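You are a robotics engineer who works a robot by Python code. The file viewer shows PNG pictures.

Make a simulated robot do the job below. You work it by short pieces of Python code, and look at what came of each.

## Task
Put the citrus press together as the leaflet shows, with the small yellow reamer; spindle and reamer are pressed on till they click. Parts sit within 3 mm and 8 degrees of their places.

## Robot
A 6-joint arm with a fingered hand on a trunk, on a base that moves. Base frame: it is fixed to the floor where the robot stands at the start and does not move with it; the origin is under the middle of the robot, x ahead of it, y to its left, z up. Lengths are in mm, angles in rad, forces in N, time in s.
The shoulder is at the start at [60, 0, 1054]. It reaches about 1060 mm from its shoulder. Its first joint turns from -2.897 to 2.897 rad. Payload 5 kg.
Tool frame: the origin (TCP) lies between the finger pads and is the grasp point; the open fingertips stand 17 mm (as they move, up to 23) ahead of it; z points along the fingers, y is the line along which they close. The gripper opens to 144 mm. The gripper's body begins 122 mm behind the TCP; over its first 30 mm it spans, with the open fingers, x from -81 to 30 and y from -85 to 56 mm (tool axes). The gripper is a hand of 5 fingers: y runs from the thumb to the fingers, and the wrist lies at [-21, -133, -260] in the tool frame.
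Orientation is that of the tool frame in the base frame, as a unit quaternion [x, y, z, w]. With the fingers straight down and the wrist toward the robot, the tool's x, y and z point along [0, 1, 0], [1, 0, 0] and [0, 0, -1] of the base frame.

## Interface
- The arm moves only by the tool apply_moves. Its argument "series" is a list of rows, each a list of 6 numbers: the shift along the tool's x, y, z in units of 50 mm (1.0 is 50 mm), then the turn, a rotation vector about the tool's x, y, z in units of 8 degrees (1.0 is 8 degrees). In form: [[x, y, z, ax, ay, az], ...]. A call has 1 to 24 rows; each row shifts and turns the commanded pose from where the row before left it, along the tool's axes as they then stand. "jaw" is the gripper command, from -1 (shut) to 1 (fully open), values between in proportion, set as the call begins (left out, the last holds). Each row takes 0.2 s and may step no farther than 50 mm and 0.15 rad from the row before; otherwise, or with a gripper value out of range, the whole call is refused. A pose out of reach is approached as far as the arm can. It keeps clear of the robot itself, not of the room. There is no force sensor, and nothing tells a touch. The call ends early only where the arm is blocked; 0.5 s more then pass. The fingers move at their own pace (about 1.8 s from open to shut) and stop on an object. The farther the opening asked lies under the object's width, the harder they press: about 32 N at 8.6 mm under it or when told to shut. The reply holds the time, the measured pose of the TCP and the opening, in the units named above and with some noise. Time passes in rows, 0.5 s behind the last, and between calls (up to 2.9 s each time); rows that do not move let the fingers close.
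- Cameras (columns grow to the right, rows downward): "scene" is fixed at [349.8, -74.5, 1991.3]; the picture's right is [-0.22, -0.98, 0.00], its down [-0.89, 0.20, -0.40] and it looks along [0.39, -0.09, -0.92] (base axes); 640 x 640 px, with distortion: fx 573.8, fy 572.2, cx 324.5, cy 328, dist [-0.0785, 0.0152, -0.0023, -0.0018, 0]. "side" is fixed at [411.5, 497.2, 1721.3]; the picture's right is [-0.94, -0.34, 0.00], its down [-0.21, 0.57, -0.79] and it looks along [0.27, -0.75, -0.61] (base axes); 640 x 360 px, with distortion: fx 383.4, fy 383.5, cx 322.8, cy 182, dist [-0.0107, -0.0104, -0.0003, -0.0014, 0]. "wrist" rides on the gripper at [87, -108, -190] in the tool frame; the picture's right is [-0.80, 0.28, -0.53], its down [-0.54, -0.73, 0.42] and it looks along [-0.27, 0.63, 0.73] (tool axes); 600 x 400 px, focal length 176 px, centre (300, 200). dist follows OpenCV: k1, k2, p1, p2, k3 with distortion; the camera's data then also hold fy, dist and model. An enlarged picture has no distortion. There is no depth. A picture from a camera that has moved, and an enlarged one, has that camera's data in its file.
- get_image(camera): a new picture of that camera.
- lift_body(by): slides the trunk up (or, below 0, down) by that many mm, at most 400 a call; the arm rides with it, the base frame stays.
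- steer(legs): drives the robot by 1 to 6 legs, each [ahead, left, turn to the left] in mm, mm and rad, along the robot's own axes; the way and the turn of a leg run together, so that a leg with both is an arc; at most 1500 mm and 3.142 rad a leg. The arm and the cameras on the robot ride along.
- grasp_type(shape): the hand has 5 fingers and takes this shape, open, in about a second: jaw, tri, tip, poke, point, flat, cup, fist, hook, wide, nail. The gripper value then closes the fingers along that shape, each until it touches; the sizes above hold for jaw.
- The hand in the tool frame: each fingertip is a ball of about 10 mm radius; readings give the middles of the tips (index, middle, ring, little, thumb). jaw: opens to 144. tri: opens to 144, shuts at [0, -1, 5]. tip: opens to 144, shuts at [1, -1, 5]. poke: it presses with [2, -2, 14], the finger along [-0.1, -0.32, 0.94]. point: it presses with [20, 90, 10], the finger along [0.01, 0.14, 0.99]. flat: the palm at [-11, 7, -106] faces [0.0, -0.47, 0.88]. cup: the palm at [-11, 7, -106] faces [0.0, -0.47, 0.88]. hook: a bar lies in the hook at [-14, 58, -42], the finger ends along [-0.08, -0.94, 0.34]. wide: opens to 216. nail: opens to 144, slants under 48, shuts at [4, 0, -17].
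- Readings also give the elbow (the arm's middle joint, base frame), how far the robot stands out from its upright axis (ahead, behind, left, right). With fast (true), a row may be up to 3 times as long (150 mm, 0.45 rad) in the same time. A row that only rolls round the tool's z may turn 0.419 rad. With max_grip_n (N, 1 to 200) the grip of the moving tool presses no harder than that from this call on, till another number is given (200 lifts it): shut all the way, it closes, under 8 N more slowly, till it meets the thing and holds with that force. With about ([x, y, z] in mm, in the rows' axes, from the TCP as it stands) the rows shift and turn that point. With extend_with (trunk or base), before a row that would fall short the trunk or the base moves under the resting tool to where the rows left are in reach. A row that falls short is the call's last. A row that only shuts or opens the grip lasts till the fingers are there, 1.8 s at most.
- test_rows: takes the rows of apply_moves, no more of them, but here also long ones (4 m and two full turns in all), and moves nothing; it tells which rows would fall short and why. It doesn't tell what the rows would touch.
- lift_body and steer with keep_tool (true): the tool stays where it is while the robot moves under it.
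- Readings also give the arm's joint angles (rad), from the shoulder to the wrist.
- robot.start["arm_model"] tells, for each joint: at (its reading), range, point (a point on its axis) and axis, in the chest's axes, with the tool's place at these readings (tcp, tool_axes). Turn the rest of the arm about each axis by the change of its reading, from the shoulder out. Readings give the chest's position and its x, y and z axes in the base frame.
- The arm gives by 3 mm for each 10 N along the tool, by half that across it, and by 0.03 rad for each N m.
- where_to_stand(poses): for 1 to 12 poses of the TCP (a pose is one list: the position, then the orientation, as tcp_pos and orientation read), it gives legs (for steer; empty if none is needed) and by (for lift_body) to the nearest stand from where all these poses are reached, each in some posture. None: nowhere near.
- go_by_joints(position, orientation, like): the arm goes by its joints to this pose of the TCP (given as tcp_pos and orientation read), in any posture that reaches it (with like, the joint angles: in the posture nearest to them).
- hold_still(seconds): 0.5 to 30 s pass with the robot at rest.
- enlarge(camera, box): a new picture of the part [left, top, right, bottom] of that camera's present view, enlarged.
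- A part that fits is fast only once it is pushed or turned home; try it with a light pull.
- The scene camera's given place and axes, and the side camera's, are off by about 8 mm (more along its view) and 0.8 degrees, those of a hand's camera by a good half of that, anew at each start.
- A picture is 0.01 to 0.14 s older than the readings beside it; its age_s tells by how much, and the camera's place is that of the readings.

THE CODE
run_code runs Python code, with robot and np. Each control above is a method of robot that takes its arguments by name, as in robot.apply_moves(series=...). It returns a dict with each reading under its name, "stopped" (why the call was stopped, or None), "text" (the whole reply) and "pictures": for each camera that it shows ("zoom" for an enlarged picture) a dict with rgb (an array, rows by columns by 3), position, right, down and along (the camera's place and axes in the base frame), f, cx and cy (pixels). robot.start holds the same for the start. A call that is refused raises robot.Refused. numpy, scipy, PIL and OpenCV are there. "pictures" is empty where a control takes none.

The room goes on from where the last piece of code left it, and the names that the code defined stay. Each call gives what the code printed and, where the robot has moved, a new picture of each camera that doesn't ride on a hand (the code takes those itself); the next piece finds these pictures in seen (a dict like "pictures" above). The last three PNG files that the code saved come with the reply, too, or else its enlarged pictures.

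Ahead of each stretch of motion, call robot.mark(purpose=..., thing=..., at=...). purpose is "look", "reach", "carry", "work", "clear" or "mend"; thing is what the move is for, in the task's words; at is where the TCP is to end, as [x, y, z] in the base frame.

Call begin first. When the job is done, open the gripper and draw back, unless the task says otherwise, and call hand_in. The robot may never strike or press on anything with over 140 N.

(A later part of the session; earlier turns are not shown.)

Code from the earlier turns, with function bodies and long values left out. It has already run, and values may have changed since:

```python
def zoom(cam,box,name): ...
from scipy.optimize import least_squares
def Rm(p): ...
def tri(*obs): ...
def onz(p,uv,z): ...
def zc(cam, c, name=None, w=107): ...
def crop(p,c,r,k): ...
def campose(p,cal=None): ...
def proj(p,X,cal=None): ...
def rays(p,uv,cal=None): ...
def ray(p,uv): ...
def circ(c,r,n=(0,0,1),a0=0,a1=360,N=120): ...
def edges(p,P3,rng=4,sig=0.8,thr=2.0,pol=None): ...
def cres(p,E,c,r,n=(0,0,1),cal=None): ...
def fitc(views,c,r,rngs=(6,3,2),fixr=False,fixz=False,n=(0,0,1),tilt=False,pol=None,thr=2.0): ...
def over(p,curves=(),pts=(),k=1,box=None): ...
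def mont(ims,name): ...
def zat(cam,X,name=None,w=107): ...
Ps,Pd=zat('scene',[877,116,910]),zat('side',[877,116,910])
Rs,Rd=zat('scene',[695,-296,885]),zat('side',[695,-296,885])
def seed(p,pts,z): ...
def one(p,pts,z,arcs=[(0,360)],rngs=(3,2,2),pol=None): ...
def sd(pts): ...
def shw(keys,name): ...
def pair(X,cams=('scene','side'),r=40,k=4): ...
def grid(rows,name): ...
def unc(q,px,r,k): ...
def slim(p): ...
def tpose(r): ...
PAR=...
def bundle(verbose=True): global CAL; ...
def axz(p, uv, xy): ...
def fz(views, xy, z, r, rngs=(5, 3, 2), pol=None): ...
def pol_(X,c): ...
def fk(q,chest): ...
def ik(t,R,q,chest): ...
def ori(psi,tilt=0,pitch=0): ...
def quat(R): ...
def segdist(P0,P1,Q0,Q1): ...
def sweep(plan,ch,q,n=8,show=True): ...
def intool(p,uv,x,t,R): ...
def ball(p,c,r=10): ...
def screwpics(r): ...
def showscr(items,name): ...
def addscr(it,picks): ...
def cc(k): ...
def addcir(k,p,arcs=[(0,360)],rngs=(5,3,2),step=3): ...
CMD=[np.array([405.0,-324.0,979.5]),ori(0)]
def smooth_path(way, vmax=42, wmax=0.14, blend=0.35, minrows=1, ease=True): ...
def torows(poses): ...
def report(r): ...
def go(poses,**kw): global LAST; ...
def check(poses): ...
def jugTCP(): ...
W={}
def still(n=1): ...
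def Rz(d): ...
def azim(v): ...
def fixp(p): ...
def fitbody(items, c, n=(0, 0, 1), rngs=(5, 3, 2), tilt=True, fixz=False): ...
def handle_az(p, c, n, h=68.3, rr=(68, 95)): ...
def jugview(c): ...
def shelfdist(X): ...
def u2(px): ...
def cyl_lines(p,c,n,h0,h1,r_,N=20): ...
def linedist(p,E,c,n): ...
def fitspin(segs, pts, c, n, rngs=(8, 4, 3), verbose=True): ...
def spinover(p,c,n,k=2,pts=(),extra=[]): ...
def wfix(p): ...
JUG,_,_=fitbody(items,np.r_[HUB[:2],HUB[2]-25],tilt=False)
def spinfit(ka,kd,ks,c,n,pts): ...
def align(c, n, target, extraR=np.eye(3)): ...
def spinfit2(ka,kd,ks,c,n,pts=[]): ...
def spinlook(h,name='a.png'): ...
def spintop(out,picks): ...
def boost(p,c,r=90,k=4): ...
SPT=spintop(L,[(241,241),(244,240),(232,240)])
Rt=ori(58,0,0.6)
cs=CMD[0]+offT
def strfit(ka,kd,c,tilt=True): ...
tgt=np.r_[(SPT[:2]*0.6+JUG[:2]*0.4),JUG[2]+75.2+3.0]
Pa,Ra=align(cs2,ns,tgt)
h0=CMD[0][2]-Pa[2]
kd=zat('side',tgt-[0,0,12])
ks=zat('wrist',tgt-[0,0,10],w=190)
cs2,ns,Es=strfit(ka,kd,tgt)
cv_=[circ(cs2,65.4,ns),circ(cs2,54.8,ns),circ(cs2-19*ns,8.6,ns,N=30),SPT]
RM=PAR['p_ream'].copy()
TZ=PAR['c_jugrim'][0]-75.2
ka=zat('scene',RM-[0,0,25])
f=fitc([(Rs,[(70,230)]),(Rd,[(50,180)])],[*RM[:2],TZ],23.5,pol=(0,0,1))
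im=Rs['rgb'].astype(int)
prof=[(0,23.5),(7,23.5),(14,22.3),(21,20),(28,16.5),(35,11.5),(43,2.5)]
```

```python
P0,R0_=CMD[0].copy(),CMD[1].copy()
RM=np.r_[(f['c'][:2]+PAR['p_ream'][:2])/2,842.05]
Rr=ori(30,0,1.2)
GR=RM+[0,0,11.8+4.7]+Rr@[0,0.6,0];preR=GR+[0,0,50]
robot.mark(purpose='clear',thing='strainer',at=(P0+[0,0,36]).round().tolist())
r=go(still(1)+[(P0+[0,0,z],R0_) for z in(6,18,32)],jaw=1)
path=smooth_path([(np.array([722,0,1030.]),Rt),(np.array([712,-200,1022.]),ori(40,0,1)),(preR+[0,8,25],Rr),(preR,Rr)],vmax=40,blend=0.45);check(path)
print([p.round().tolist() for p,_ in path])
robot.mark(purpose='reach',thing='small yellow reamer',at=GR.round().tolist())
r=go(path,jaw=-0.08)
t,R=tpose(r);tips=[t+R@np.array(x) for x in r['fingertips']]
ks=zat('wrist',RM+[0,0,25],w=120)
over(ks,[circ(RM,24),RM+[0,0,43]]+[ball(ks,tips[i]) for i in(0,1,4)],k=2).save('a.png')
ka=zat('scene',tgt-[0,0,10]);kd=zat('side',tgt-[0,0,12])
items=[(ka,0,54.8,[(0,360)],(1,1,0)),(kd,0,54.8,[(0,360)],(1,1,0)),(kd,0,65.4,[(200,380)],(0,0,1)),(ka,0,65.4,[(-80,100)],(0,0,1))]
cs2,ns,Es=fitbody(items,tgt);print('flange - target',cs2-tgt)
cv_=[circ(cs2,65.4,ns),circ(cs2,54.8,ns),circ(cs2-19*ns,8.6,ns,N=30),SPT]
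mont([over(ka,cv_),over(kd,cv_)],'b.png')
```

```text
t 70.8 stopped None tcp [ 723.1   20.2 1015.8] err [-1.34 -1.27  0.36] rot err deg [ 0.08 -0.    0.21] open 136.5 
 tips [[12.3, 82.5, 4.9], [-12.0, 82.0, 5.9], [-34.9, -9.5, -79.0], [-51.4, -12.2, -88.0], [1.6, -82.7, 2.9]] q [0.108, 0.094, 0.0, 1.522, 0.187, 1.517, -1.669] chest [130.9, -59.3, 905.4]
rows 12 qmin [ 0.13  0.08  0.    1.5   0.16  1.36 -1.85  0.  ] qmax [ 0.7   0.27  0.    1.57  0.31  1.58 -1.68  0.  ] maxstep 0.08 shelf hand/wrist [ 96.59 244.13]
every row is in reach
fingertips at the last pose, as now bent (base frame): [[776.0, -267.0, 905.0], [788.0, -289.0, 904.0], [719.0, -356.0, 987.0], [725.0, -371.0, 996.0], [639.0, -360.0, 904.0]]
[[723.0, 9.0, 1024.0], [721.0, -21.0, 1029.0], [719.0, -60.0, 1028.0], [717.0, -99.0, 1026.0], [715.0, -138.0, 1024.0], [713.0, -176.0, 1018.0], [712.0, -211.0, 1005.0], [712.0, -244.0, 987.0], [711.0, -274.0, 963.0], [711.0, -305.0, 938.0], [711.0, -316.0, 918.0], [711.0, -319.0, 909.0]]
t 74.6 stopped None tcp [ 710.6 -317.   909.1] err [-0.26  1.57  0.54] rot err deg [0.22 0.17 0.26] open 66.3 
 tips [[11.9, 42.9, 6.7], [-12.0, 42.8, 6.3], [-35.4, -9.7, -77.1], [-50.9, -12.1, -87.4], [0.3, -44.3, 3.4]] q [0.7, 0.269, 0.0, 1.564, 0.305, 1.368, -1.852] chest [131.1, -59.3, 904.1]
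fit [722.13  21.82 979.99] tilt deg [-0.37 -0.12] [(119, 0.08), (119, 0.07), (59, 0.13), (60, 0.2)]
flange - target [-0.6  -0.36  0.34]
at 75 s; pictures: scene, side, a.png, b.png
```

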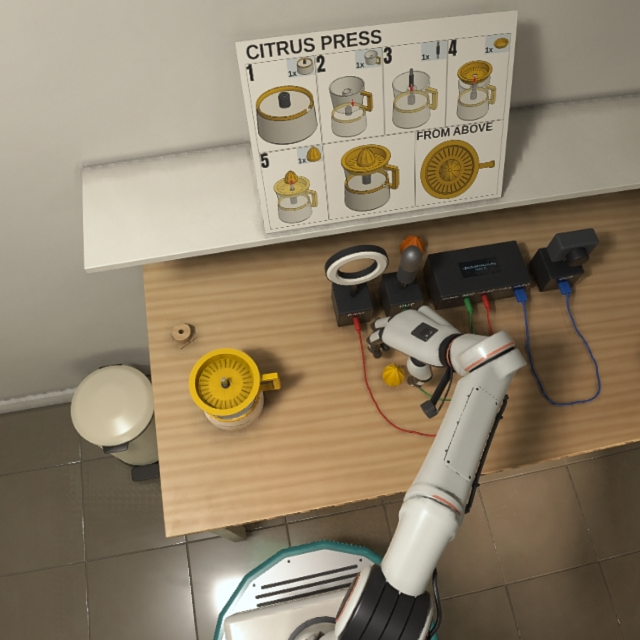

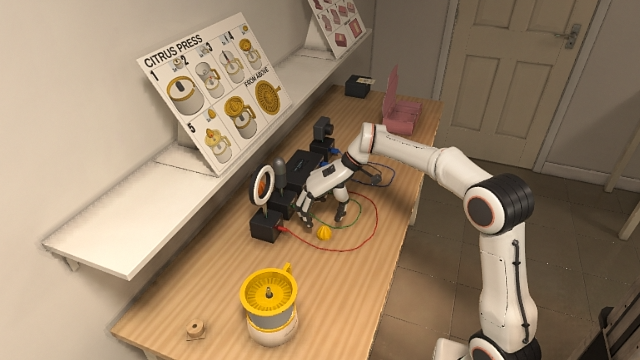

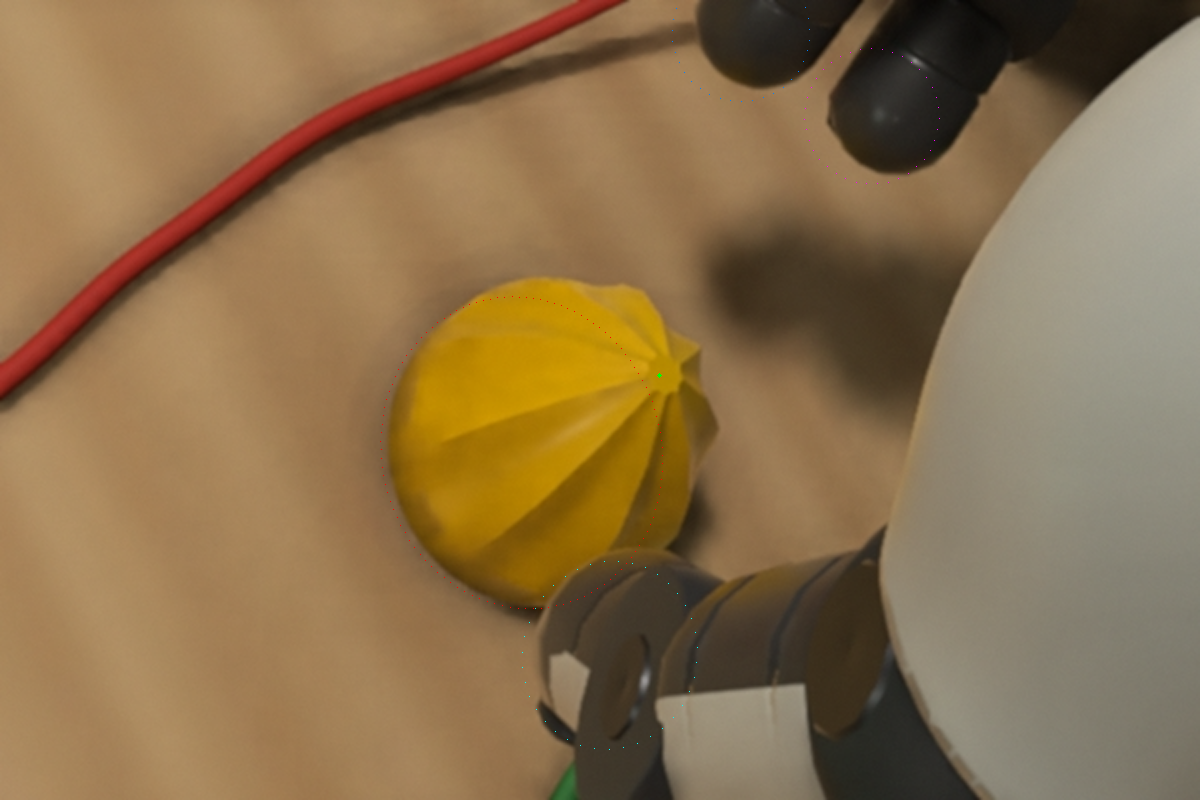

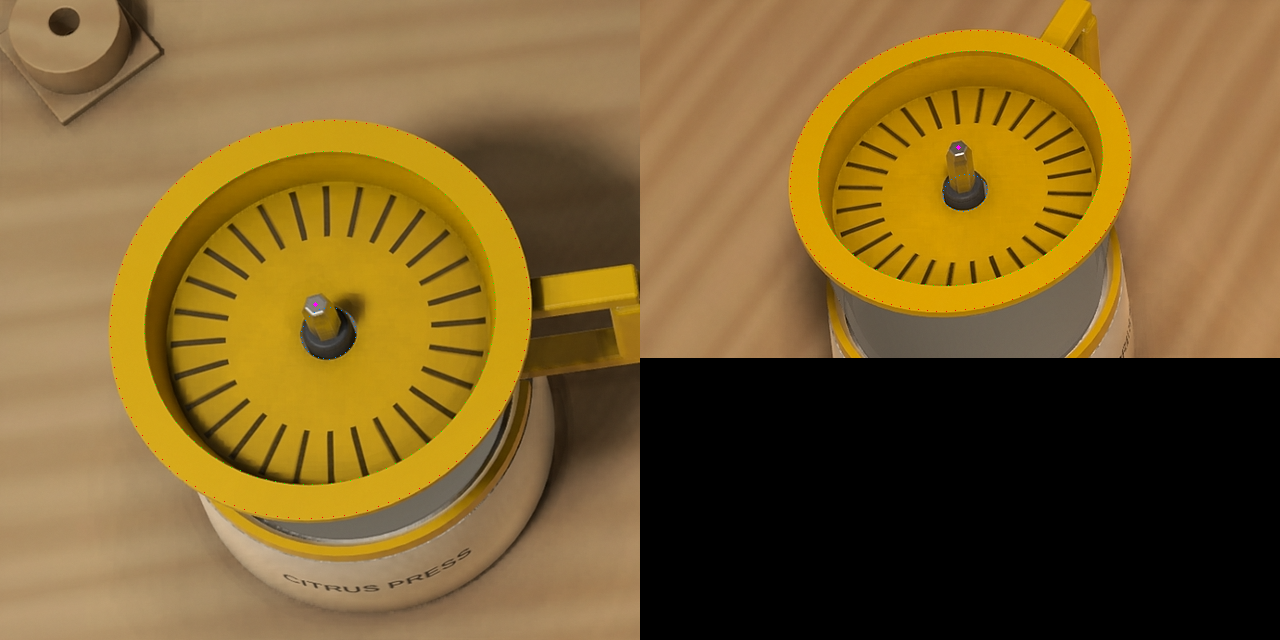

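```python
Rr=ori(30,0,2.4)
GR=RM+[0,0,11.4]-Rr@[0,0.7,5]+[0,-0.7,0];print(GR)
h0=CMD[0][2]-GR[2]
r=go([(GR+[0,0,z],Rr) for z in(h0-8,h0-21,18,8,3,0.7,0)])
r=go(still(1),jaw=-1,max_grip_n=14)
t,R=tpose(r);tips=[t+R@np.array(x) for x in r['fingertips']];print([tips[i]-RM for i in(0,1,4)])
ks=zat('wrist',RM+[0,0,20],w=120);ka=zat('scene',RM+[0,0,20]);kd=zat('side',RM+[0,0,20])
cv_=[circ(RM,24),RM+[0,0,43]]
over(ks,cv_,k=2).save('a.png');mont([over(p,cv_,k=3,box=(p['rgb'].shape[1]/2-120,p['rgb'].shape[0]/2-120,p['rgb'].shape[1]/2+120,p['rgb'].shape[0]/2+120)) for p in(ka,kd)],'b.png')
```

```text
[ 709.55 -320.02  858.42]
t 76.3 stopped None tcp [ 711.1 -320.9  858.3] err [ 1.55 -0.88 -0.12] rot err deg [-0.03  0.21  0.16] open 66.6 
 tips [[11.9, 42.9, 6.7], [-12.0, 42.8, 6.3], [-35.4, -9.7, -77.1], [-50.9, -12.1, -87.4], [-0.6, -44.6, 4.6]] q [0.712, 0.3, 0.0, 1.651, 0.4, 1.26, -1.922] chest [131.0, -59.3, 904.1]
t 78.0 stopped None tcp [ 710.6 -321.   858.3] err [ 1.05 -0.98 -0.12] rot err deg [-0.03  0.21  0.16] open 34.6 
 tips [[11.9, 27.5, 6.1], [-12.3, 25.2, 5.0], [-34.7, -10.5, -80.0], [-51.2, -11.5, -88.5], [0.0, -33.8, 4.2]] q [0.712, 0.3, 0.0, 1.653, 0.4, 1.26, -1.923] chest [131.0, -59.3, 904.1]
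[array([18.24, 22.08, 11.23]), array([28.38, -0.02, 12.21]), array([-28.81, -19.01,  10.75])]
at 78 s; pictures: scene, side, a.png, b.png
```

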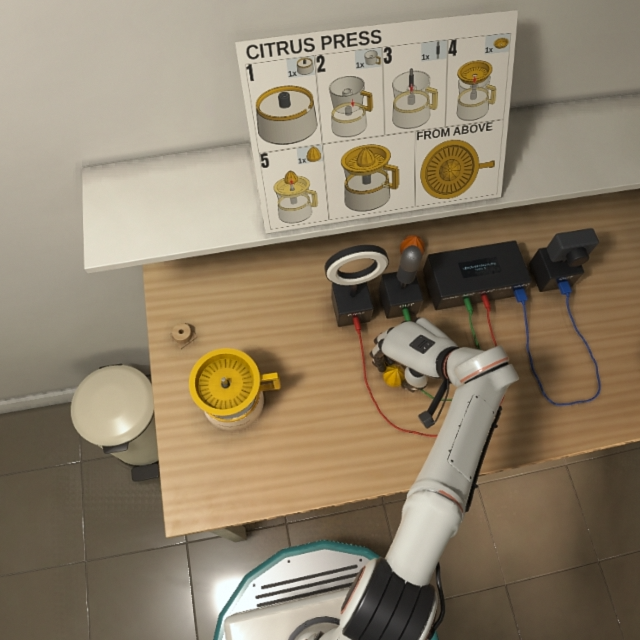

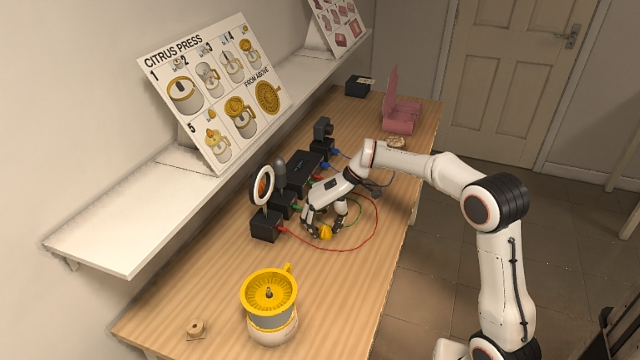

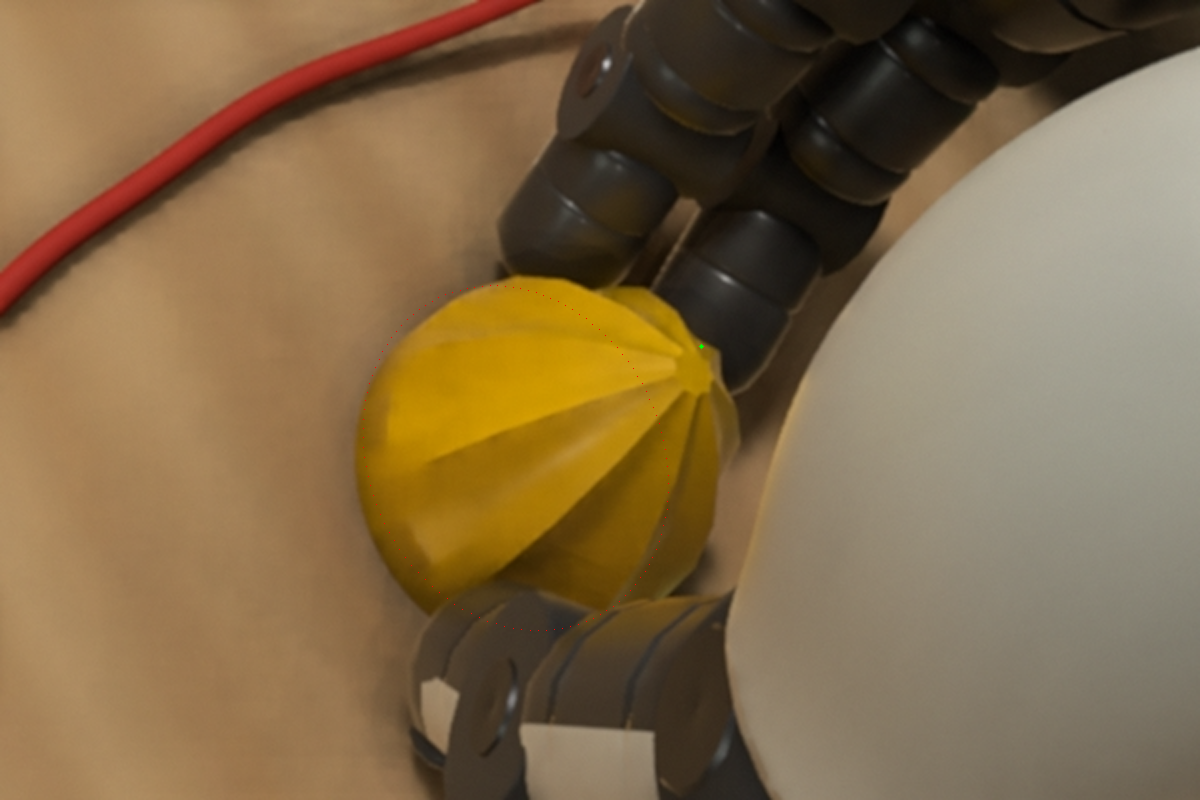

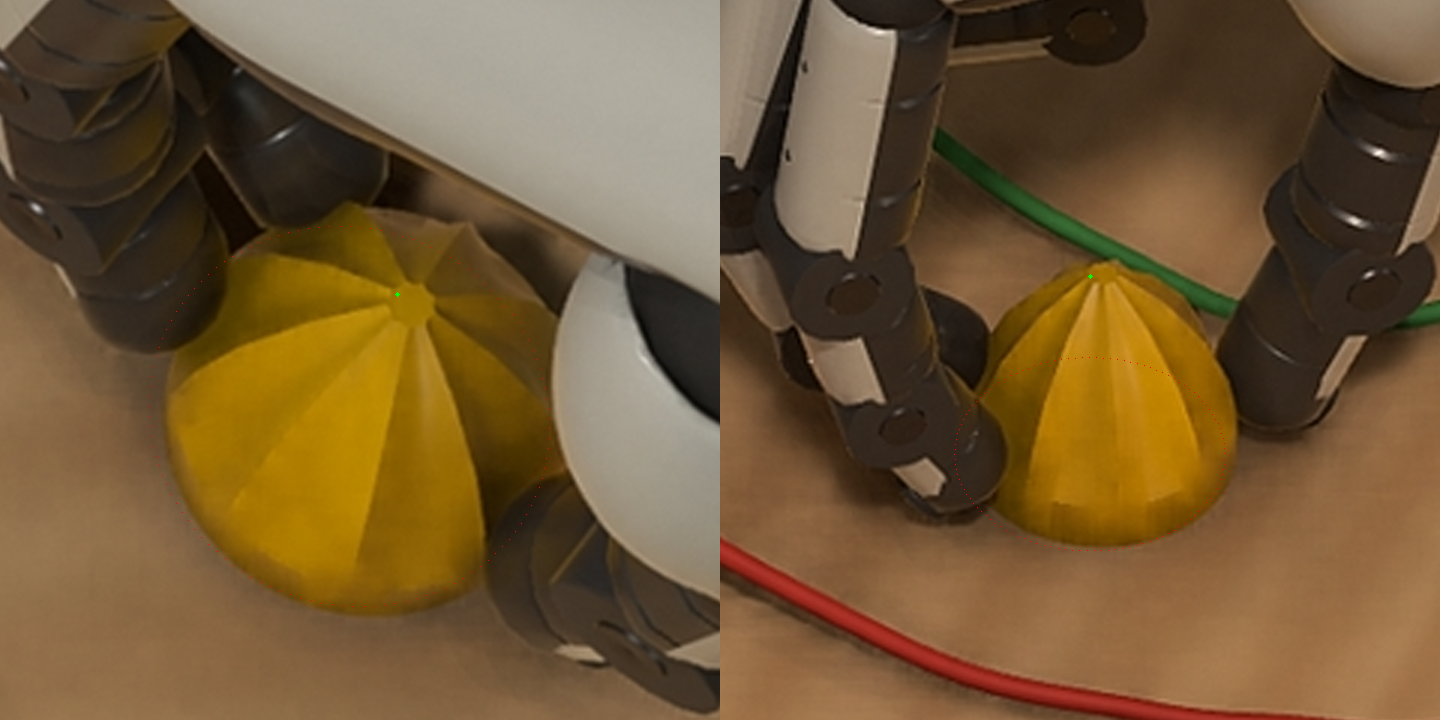

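```python
rt,e=tri((ka,(np.array([413,304])+.5)/3-.5+[200,200]),(kd,(np.array([1104-720,274])+.5)/3-.5+[200,59]));print(rt-RM,e)
P0,R0_=CMD[0].copy(),CMD[1].copy()
offR=R0_.T@(np.r_[rt[:2],RM[2]]-P0)
Rq=Rz(30)@R0_
Ph=SPT+[0,0,7]-Rq@offR
path=smooth_path([(P0+[0,0,35],R0_),(np.array([713,-240,985.]),Rz(8)@R0_),(np.array([718,-130,1028.]),Rz(18)@R0_),(Ph+[0,-8,9],Rq),(Ph,Rq)],vmax=34,blend=0.45);check(path)
print([(p+R@offR).round().tolist() for p,R in path])
robot.mark(purpose='carry',thing='small yellow reamer',at=(Ph-[0,0,31]).round().tolist())
r=go(path)
```

```text
[-1.77 -1.59 42.78] [0.21, 0.21]
rows 15 qmin [ 0.11  0.08  0.    1.51  0.19  1.28 -1.91  0.  ] qmax [ 0.72  0.29  0.    1.64  0.39  1.59 -1.72  0.  ] maxstep 0.06 shelf hand/wrist [ 98.88 238.34]
every row is in reach
fingertips at the last pose, as now bent (base frame): [[727.0, 51.0, 1008.0], [747.0, 38.0, 1009.0], [747.0, -7.0, 1092.0], [760.0, -17.0, 1101.0], [707.0, -7.0, 1007.0]]
[[709.0, -320.0, 855.0], [709.0, -316.0, 880.0], [710.0, -296.0, 906.0], [711.0, -274.0, 930.0], [712.0, -250.0, 952.0], [713.0, -224.0, 971.0], [714.0, -195.0, 986.0], [716.0, -164.0, 997.0], [717.0, -133.0, 1005.0], [718.0, -101.0, 1009.0], [719.0, -68.0, 1009.0], [721.0, -35.0, 1007.0], [722.0, -2.0, 1006.0], [722.0, 16.0, 1002.0], [723.0, 22.0, 996.0]]
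t 82.1 stopped None tcp [ 724.5   22.3 1011.2] err [ 1.37 -0.61 -1.53] rot err deg [ 0.18 -0.11 -0.16] open 34.2 
 tips [[13.3, 27.0, 5.2], [-12.5, 23.5, 4.7], [-34.9, -6.2, -92.9], [-52.1, -8.8, -100.0], [-0.4, -31.5, 3.7]] q [0.115, 0.086, 0.0, 1.548, 0.225, 1.497, -1.723] chest [130.6, -59.4, 904.2]
at 82 s; pictures: scene, side
```

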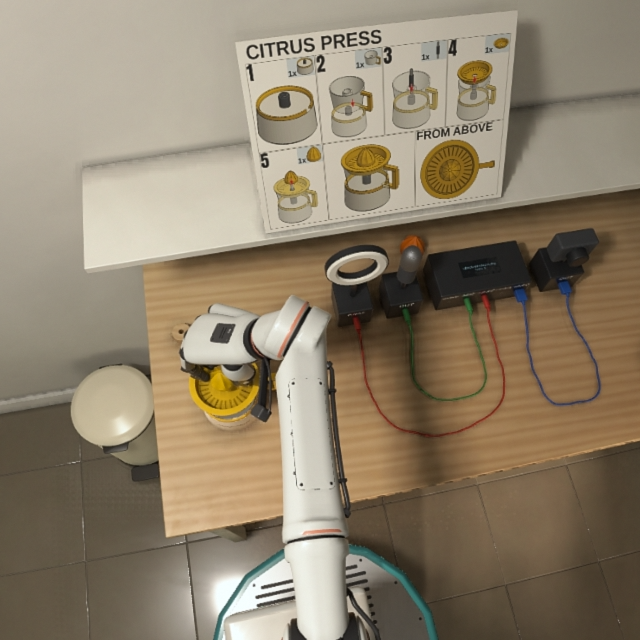

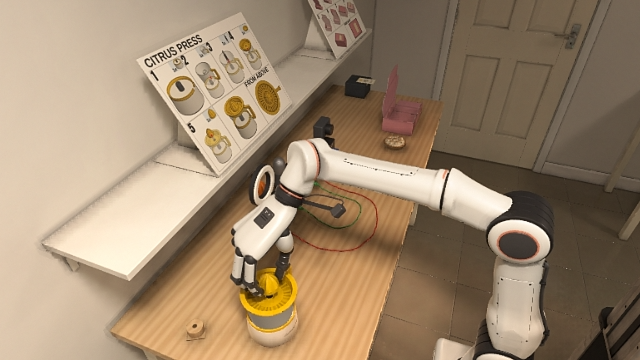

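```python
cr=CMD[0]+CMD[1]@offR;nr=np.array([0,0,1.])
def reamlook(cr,nr=np.array([0,0,1.])):
    ks=zat('wrist',cr+[0,0,15],w=120);ka=zat('scene',cr+[0,0,15]);kd=zat('side',cr+[0,0,15]);return ka,kd,ks
def reamshow(V,cr,nr,pts=[(),(),()]):
    cv_=[circ(cr,24,nr),cr+43*nr,SPT,circ(cs2,54.8)]
    over(V[2],cv_,pts[2],k=2).save('a.png');mont([over(p,cv_,q,k=3,box=(p['rgb'].shape[1]//2-120,p['rgb'].shape[0]//2-120,p['rgb'].shape[1]//2+120,p['rgb'].shape[0]//2+120)) for p,q in zip(V[:2],pts)],'b.png')
V=reamlook(cr);reamshow(V,cr,nr)
```

```text
at 82 s; pictures: a.png, b.png
```

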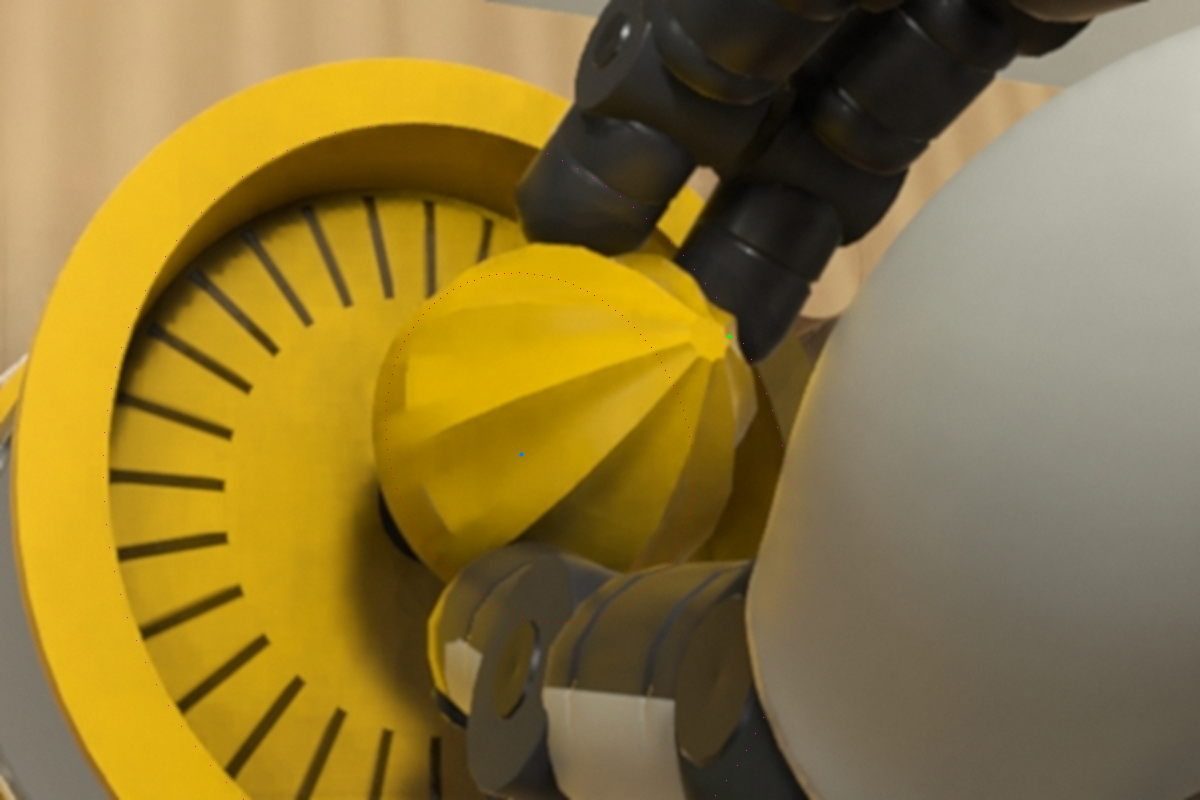

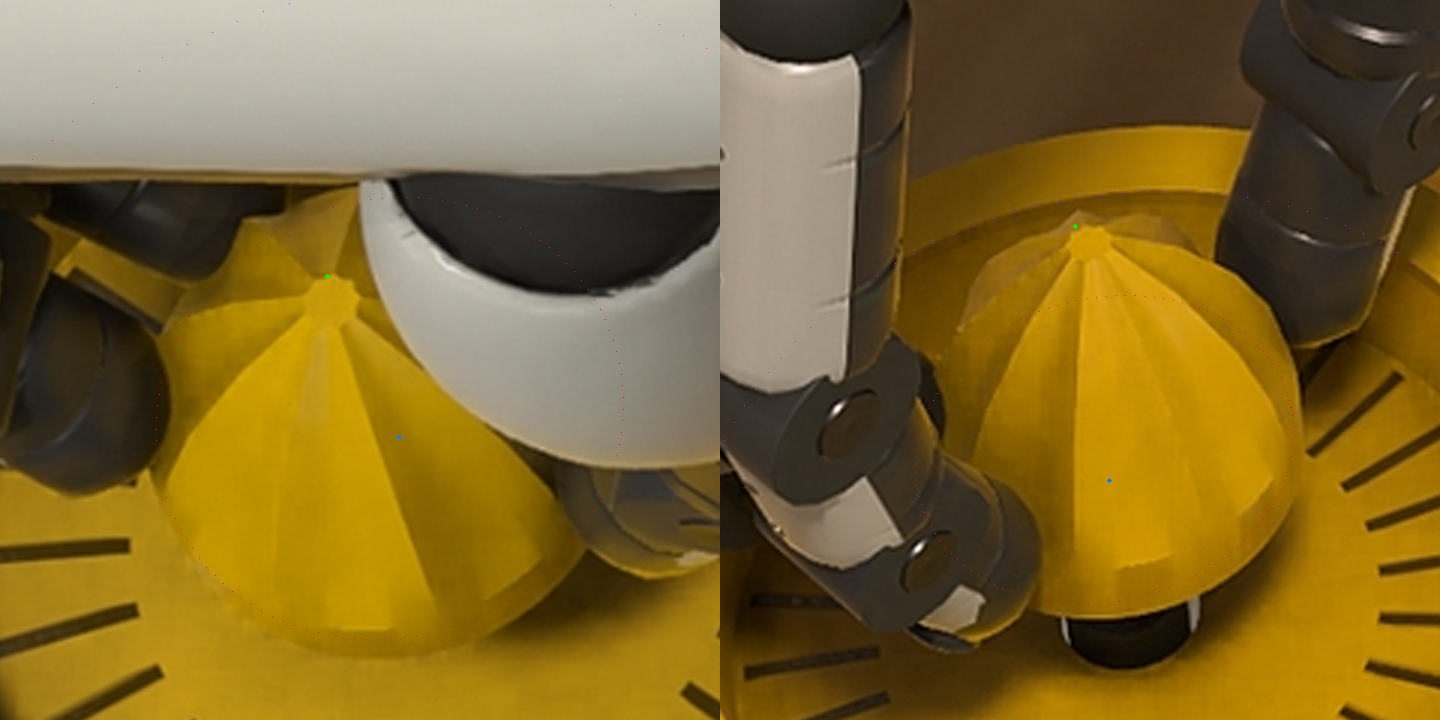

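```python
def wfix2(p):
    its=[(0,54.8,[(60,210)],(1,1,0)),(0,65.4,[(60,150)],(0,0,1))]
    q=dict(p)
    for rg in(8,4,2):
        Es=[np.vstack([edges(q,circ(cs2+[0,0,h],r_,ns,a0,a1,int((a1-a0)/2)),rg,pol=pl,thr=1.5) for a0,a1 in arcs]) for h,r_,arcs,pl in its]
        def f(x):
            q2=dict(p);q2['position']=np.array(p['position'])+x
            return np.concatenate([cres(q2,E,cs2+[0,0,i[0]],i[1],ns) for i,E in zip(its,Es) if len(E)]+[x*0.3])
        s=least_squares(f,np.array(q['position'])-p['position'],loss='cauchy',f_scale=0.25);q['position']=np.array(p['position'])+s.x
    print('wrist shift',s.x,np.median(np.abs(s.fun)).round(2));return q
def u3(p,px): return (np.array(px)+.5)/3-.5+[p['rgb'].shape[1]//2-120,p['rgb'].shape[0]//2-120]
def reamfit(V,picks,c,n,rngs=(6,3,2)):
    V=list(V);V[2]=wfix2(V[2])
    pts=[(p,(u3(p,px) if p['cam']!='wrist' else u2(px))) for p,px in zip(V,picks) if px is not None]
    top,e=tri(*pts);print('top',top-SPT,e);c=top-43*n
    arcs=[[(140,230)],[(125,205)],[(130,200)]]
    for rg in rngs:
        Es=[np.vstack([edges(p,circ(c,24,n,a0,a1,30),rg,thr=1.) for a0,a1 in ar]) for p,ar in zip(V,arcs)]
        def un(x): m=np.array([x[3],x[4],1]);return x[:3],m/np.linalg.norm(m)
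        def f(x):
            c_,m=un(x);o=[cres(p,E,c_,24,m) for p,E in zip(V,Es) if len(E)]
            for p,uv in pts:
                oo,d=ray(p,uv);v=c_+43*m-oo;o.append(2*(v-d*(v@d)))
            return np.concatenate(o)
        s=least_squares(f,[*c,n[0]/n[2],n[1]/n[2]],loss='soft_l1',f_scale=0.2);c,n=un(s.x)
    print('foot - spindle top',c-SPT,'tilt',np.degrees(n[:2]),[(len(E),round(float(np.median(np.abs(cres(p,E,c,24,n)))),2)) for p,E in zip(V,Es) if len(E)])
    reamshow(V,c,n,Es);return c,n
cr,nr=reamfit(V,[(331,302),(370,242),(708,340)],cr,nr)
```

```text
wrist shift [-0.81 -0.31  0.27] 0.1
top [-1.95  0.09 47.8 ] [0.11, 0.12, 0.13]
foot - spindle top [-1.39  0.2   4.86] tilt [-0.76 -0.17] [(28, 0.03), (29, 0.06), (29, 0.05)]
at 82 s; pictures: a.png, b.png
```

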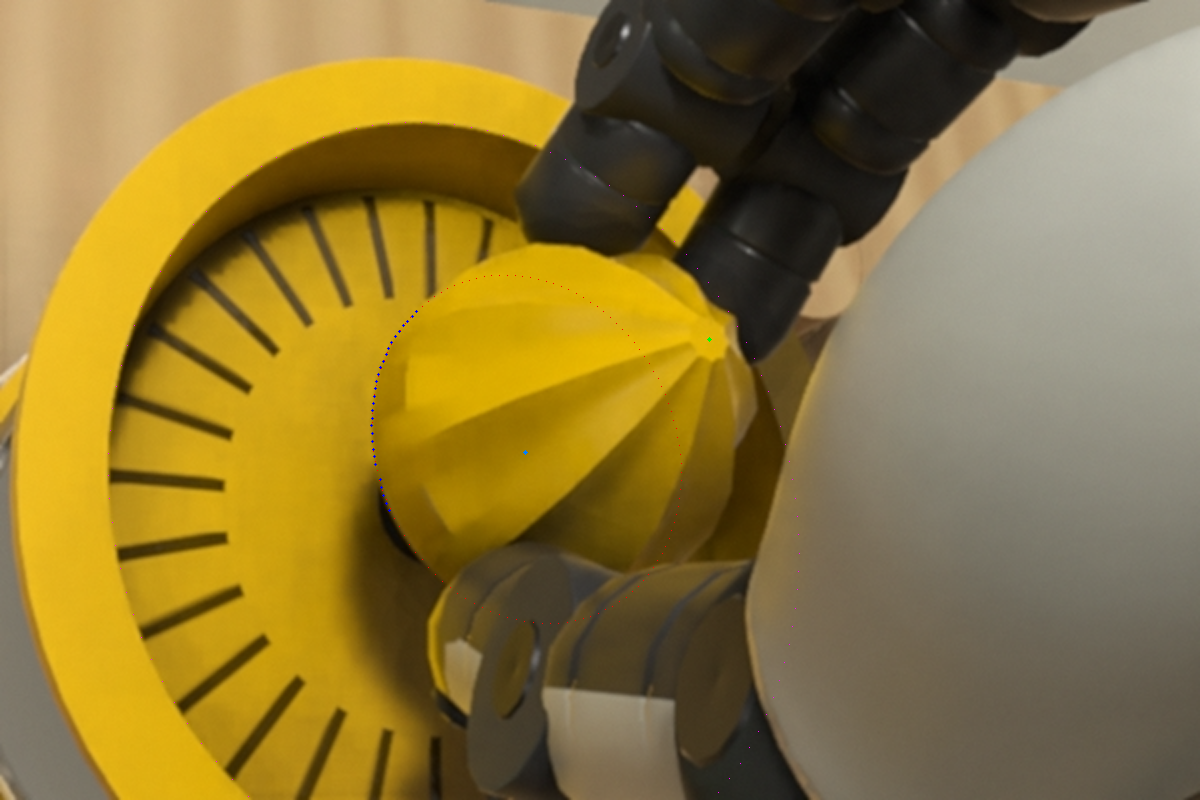

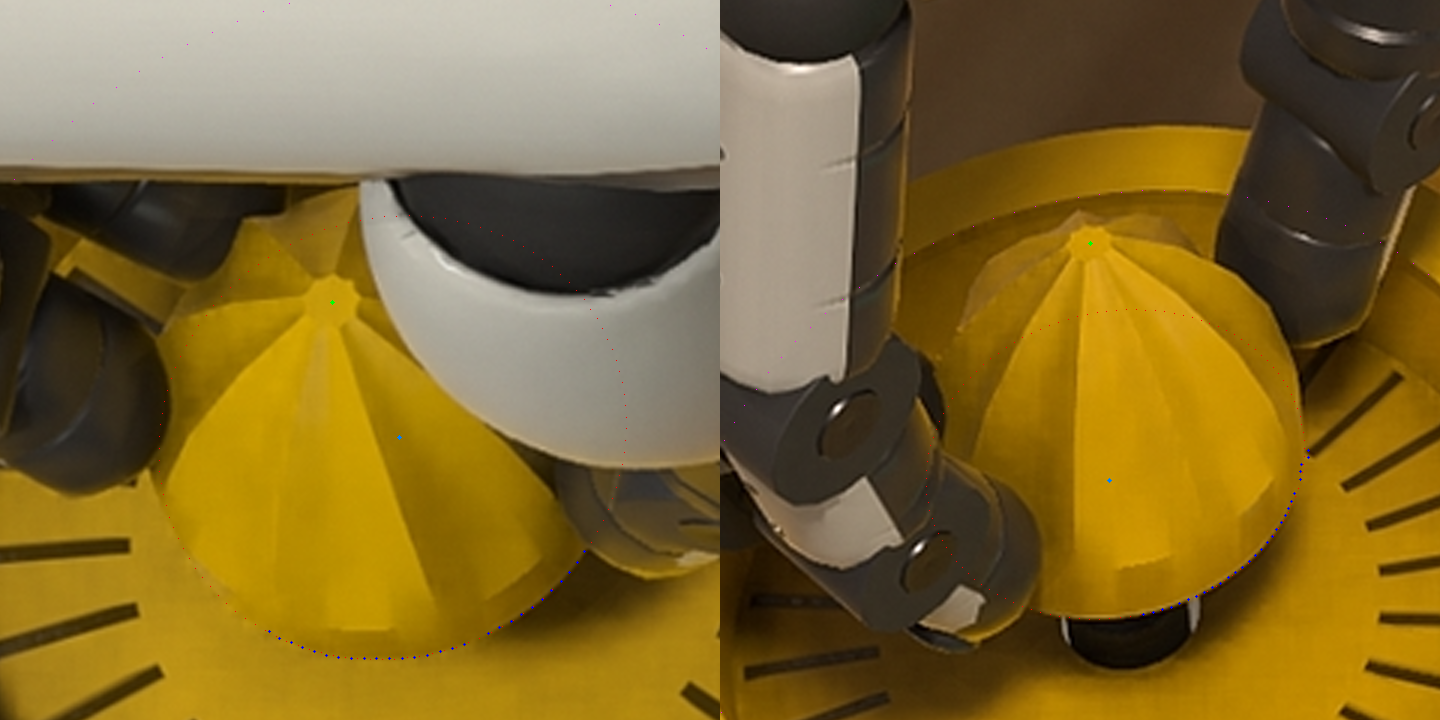

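```python
Pa,Ra=align(cr,nr,SPT)
robot.mark(purpose='work',thing='small yellow reamer',at=(Pa-[0,0,24]).round().tolist())
r=go([(Pa+[0,0,z],Ra) for z in(4,2,0,-2,-5,-9,-13,-17,-20)])
cr=SPT-[0,0,20];nr=np.array([0,0,1.])
V=reamlook(cr);reamshow(V,cr,nr)
```

```text
t 84.3 stopped None tcp [726.   22.2 986.9] err [ 1.23 -0.57 -0.94] rot err deg [ 0.22 -0.01 -0.12] open 34.1 
 tips [[13.3, 27.0, 5.2], [-11.9, 24.6, 4.4], [-34.9, -6.2, -92.9], [-52.1, -8.8, -100.0], [-0.4, -31.5, 3.7]] q [0.112, 0.099, 0.0, 1.59, 0.244, 1.456, -1.73] chest [130.7, -59.3, 904.2]
at 84 s; pictures: scene, side, a.png, b.png
```

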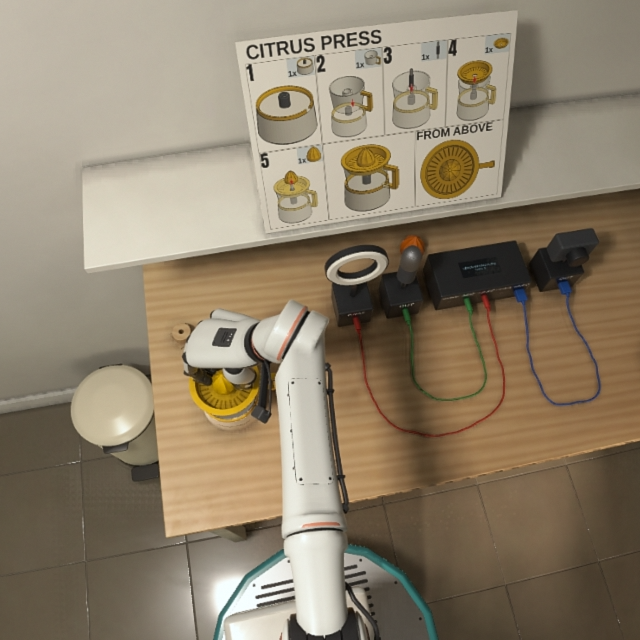

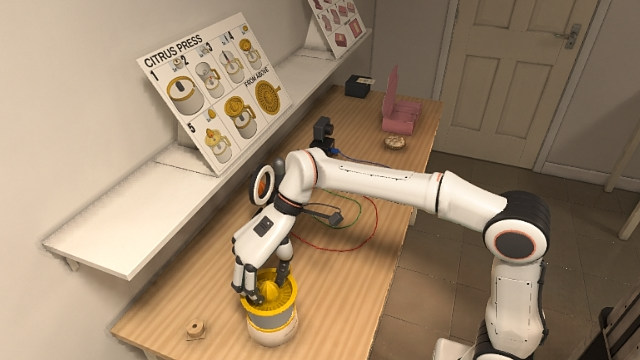

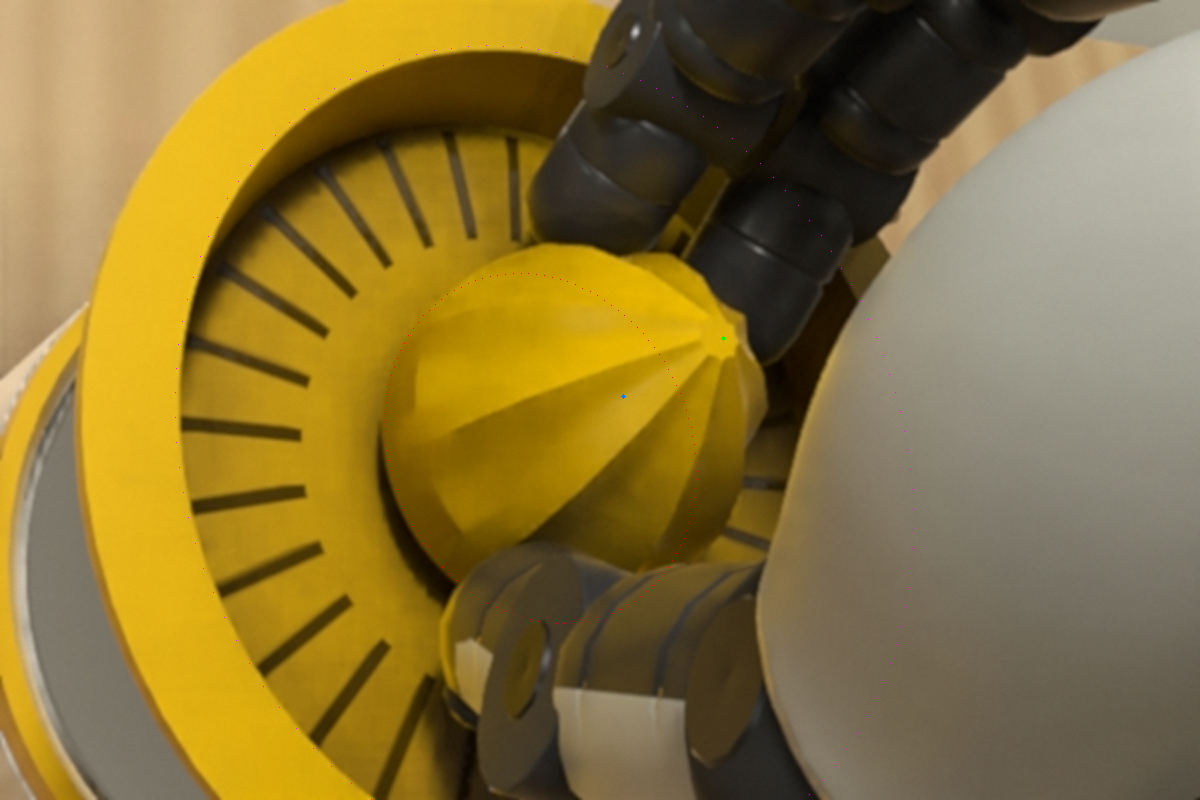

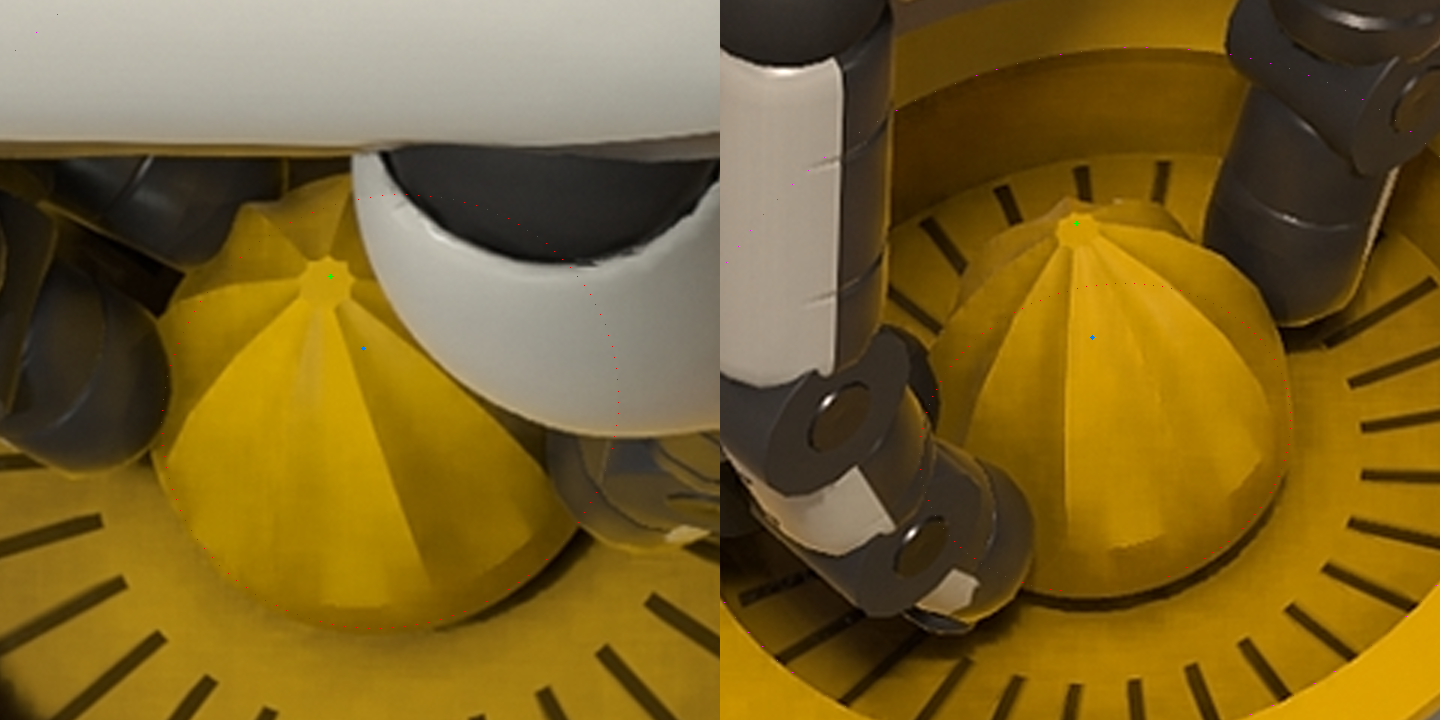

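```python
cr,nr=reamfit(V,[(326,283),(357,230),(719,340)],cr,nr)
r=go([(Pa+[0,0,z],Ra) for z in(-22,-24,-26,-28,-30,-32,-32)],max_grip_n=22)
cr=SPT-[0,0,24];nr=np.array([0,0,1.])
V=reamlook(cr);reamshow(V,cr,nr)
```

```text
wrist shift [-1.34 -0.35  1.98] 0.04
top [-0.24  0.44 22.3 ] [0.24, 0.06, 0.29]
foot - spindle top [ -0.27  -0.34 -23.99] tilt [1.37 1.68] [(16, 0.26), (30, 0.17), (16, 0.15)]
t 85.8 stopped None tcp [725.6  23.1 984.1] err [0.83 0.33 8.26] rot err deg [ 0.25 -0.37 -0.15] open 33.5 
 tips [[12.4, 26.4, 4.6], [-13.3, 24.1, 4.9], [-34.9, -6.2, -92.9], [-52.1, -8.8, -100.0], [-0.7, -30.6, 3.7]] q [0.113, 0.099, 0.0, 1.6, 0.255, 1.442, -1.737] chest [130.1, -59.4, 904.3]
at 86 s; pictures: scene, side, a.png, b.png
```

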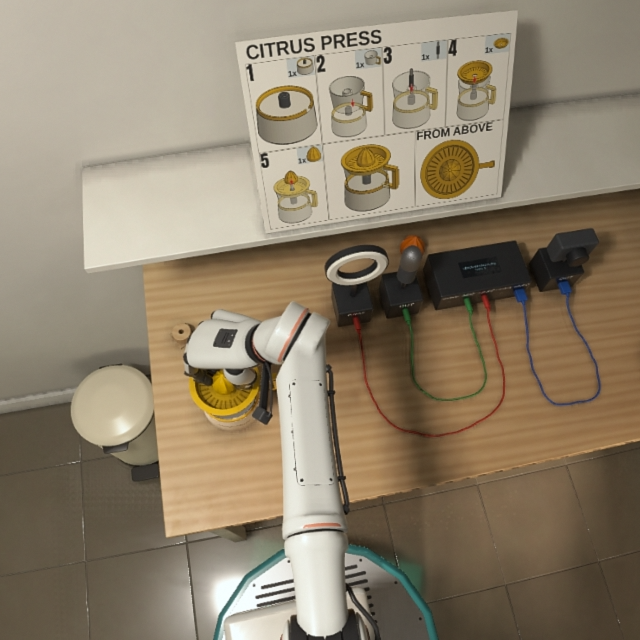

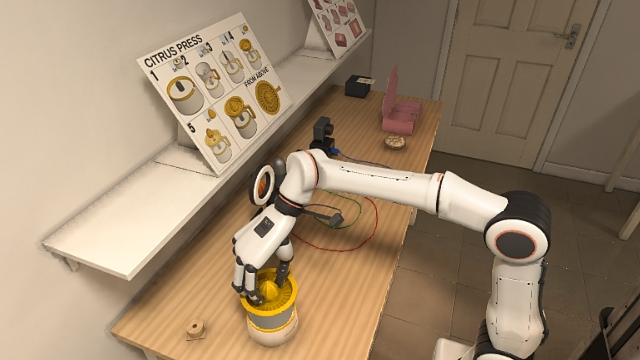

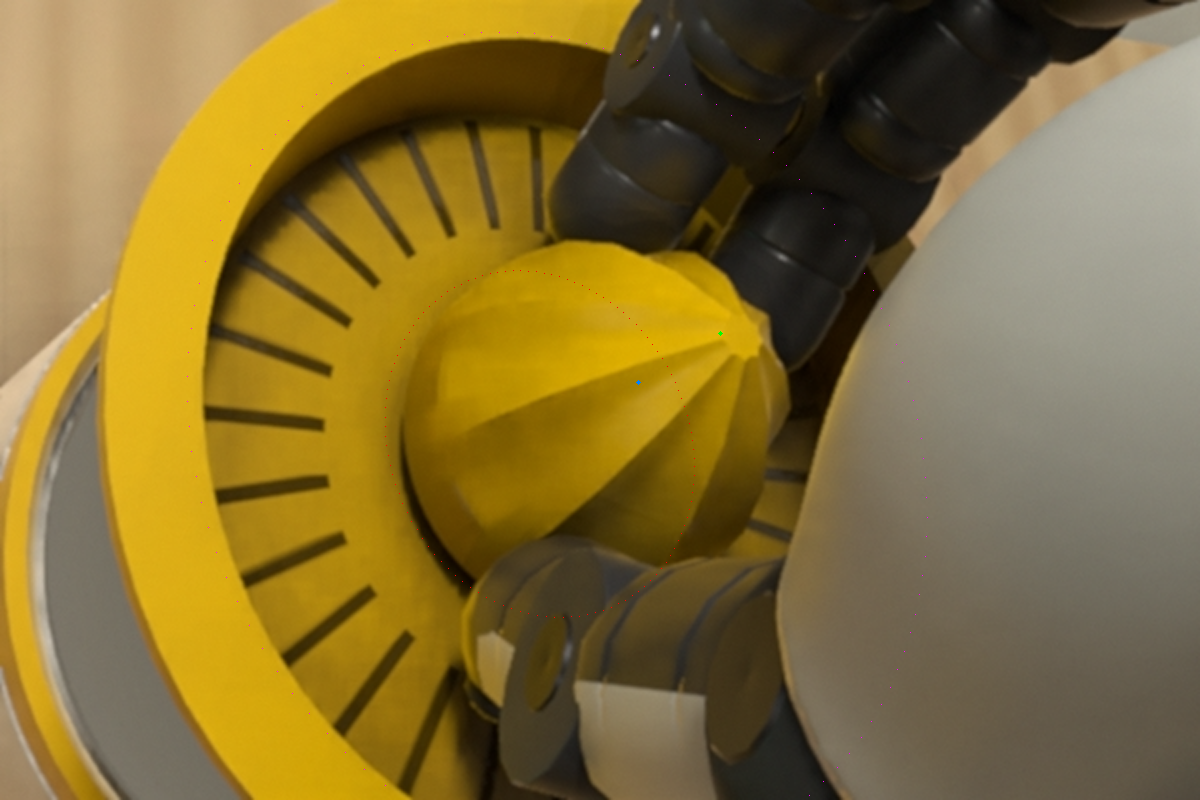

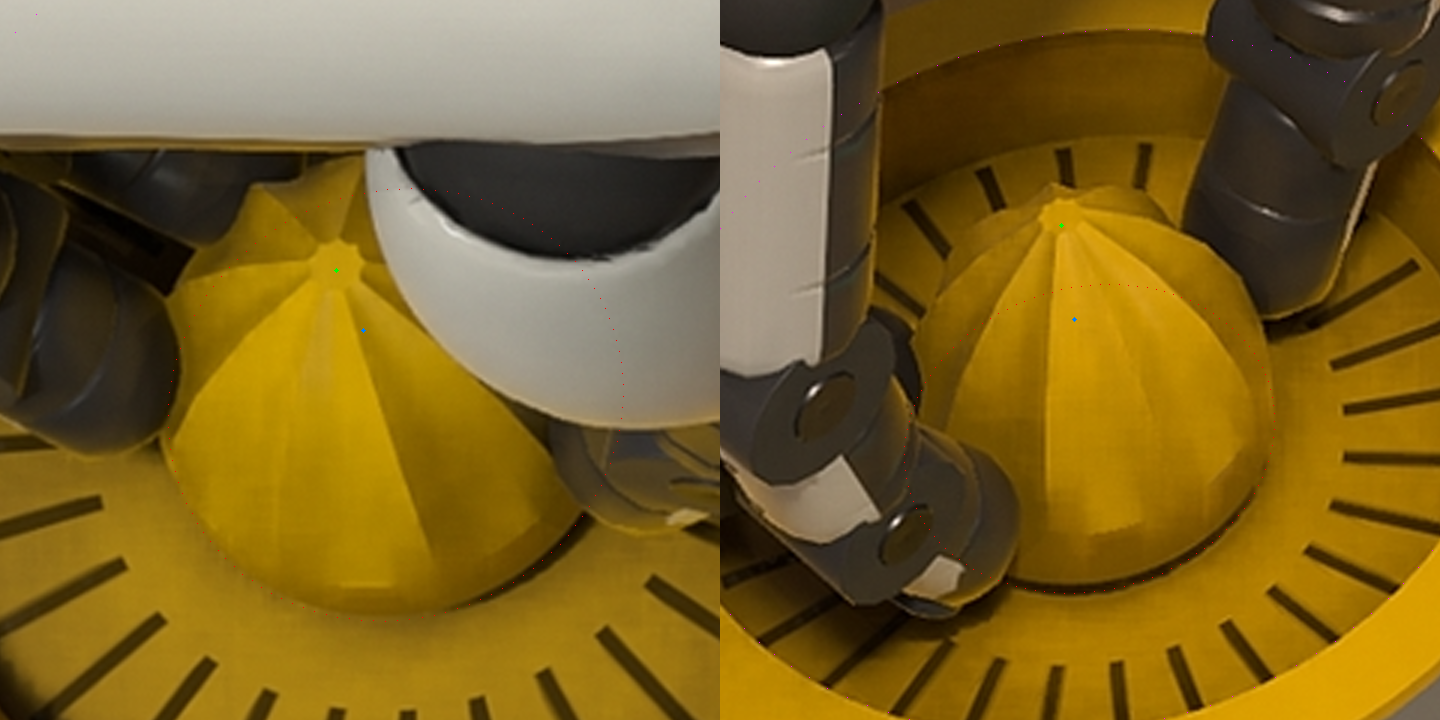

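```python
def reamtop(V,picks):
    pts=[(p,u3(p,px)) for p,px in zip(V[:2],picks)];top,e=tri(*pts);print('top - spindle top',top-SPT,'foot depth',round(top[2]-43.05-SPT[2],2),e);return top
top1=reamtop(V,[(335,264),(339,215)])
# shoulder of the spindle, from the views of it in its stand
ims=[]
for p in(Ps,Pd,W['spin']):
    p=fixp(p);q=np.round(proj(p,PAR['p_spin']-[0,0,14])[0]).astype(int)
    ims.append(over(p,[circ(PAR['p_spin']-[0,0,22],6.6,N=24),circ(PAR['p_spin']-[0,0,24],7.6,N=24),PAR['p_spin']],k=6,box=(q[0]-45,q[1]-50,q[0]+45,q[1]+50)))
mont(ims,'a.png')
```

```text
top - spindle top [ 0.12 -0.14 20.74] foot depth -22.31 [0.05, 0.05]
at 86 s; pictures: a.png
```

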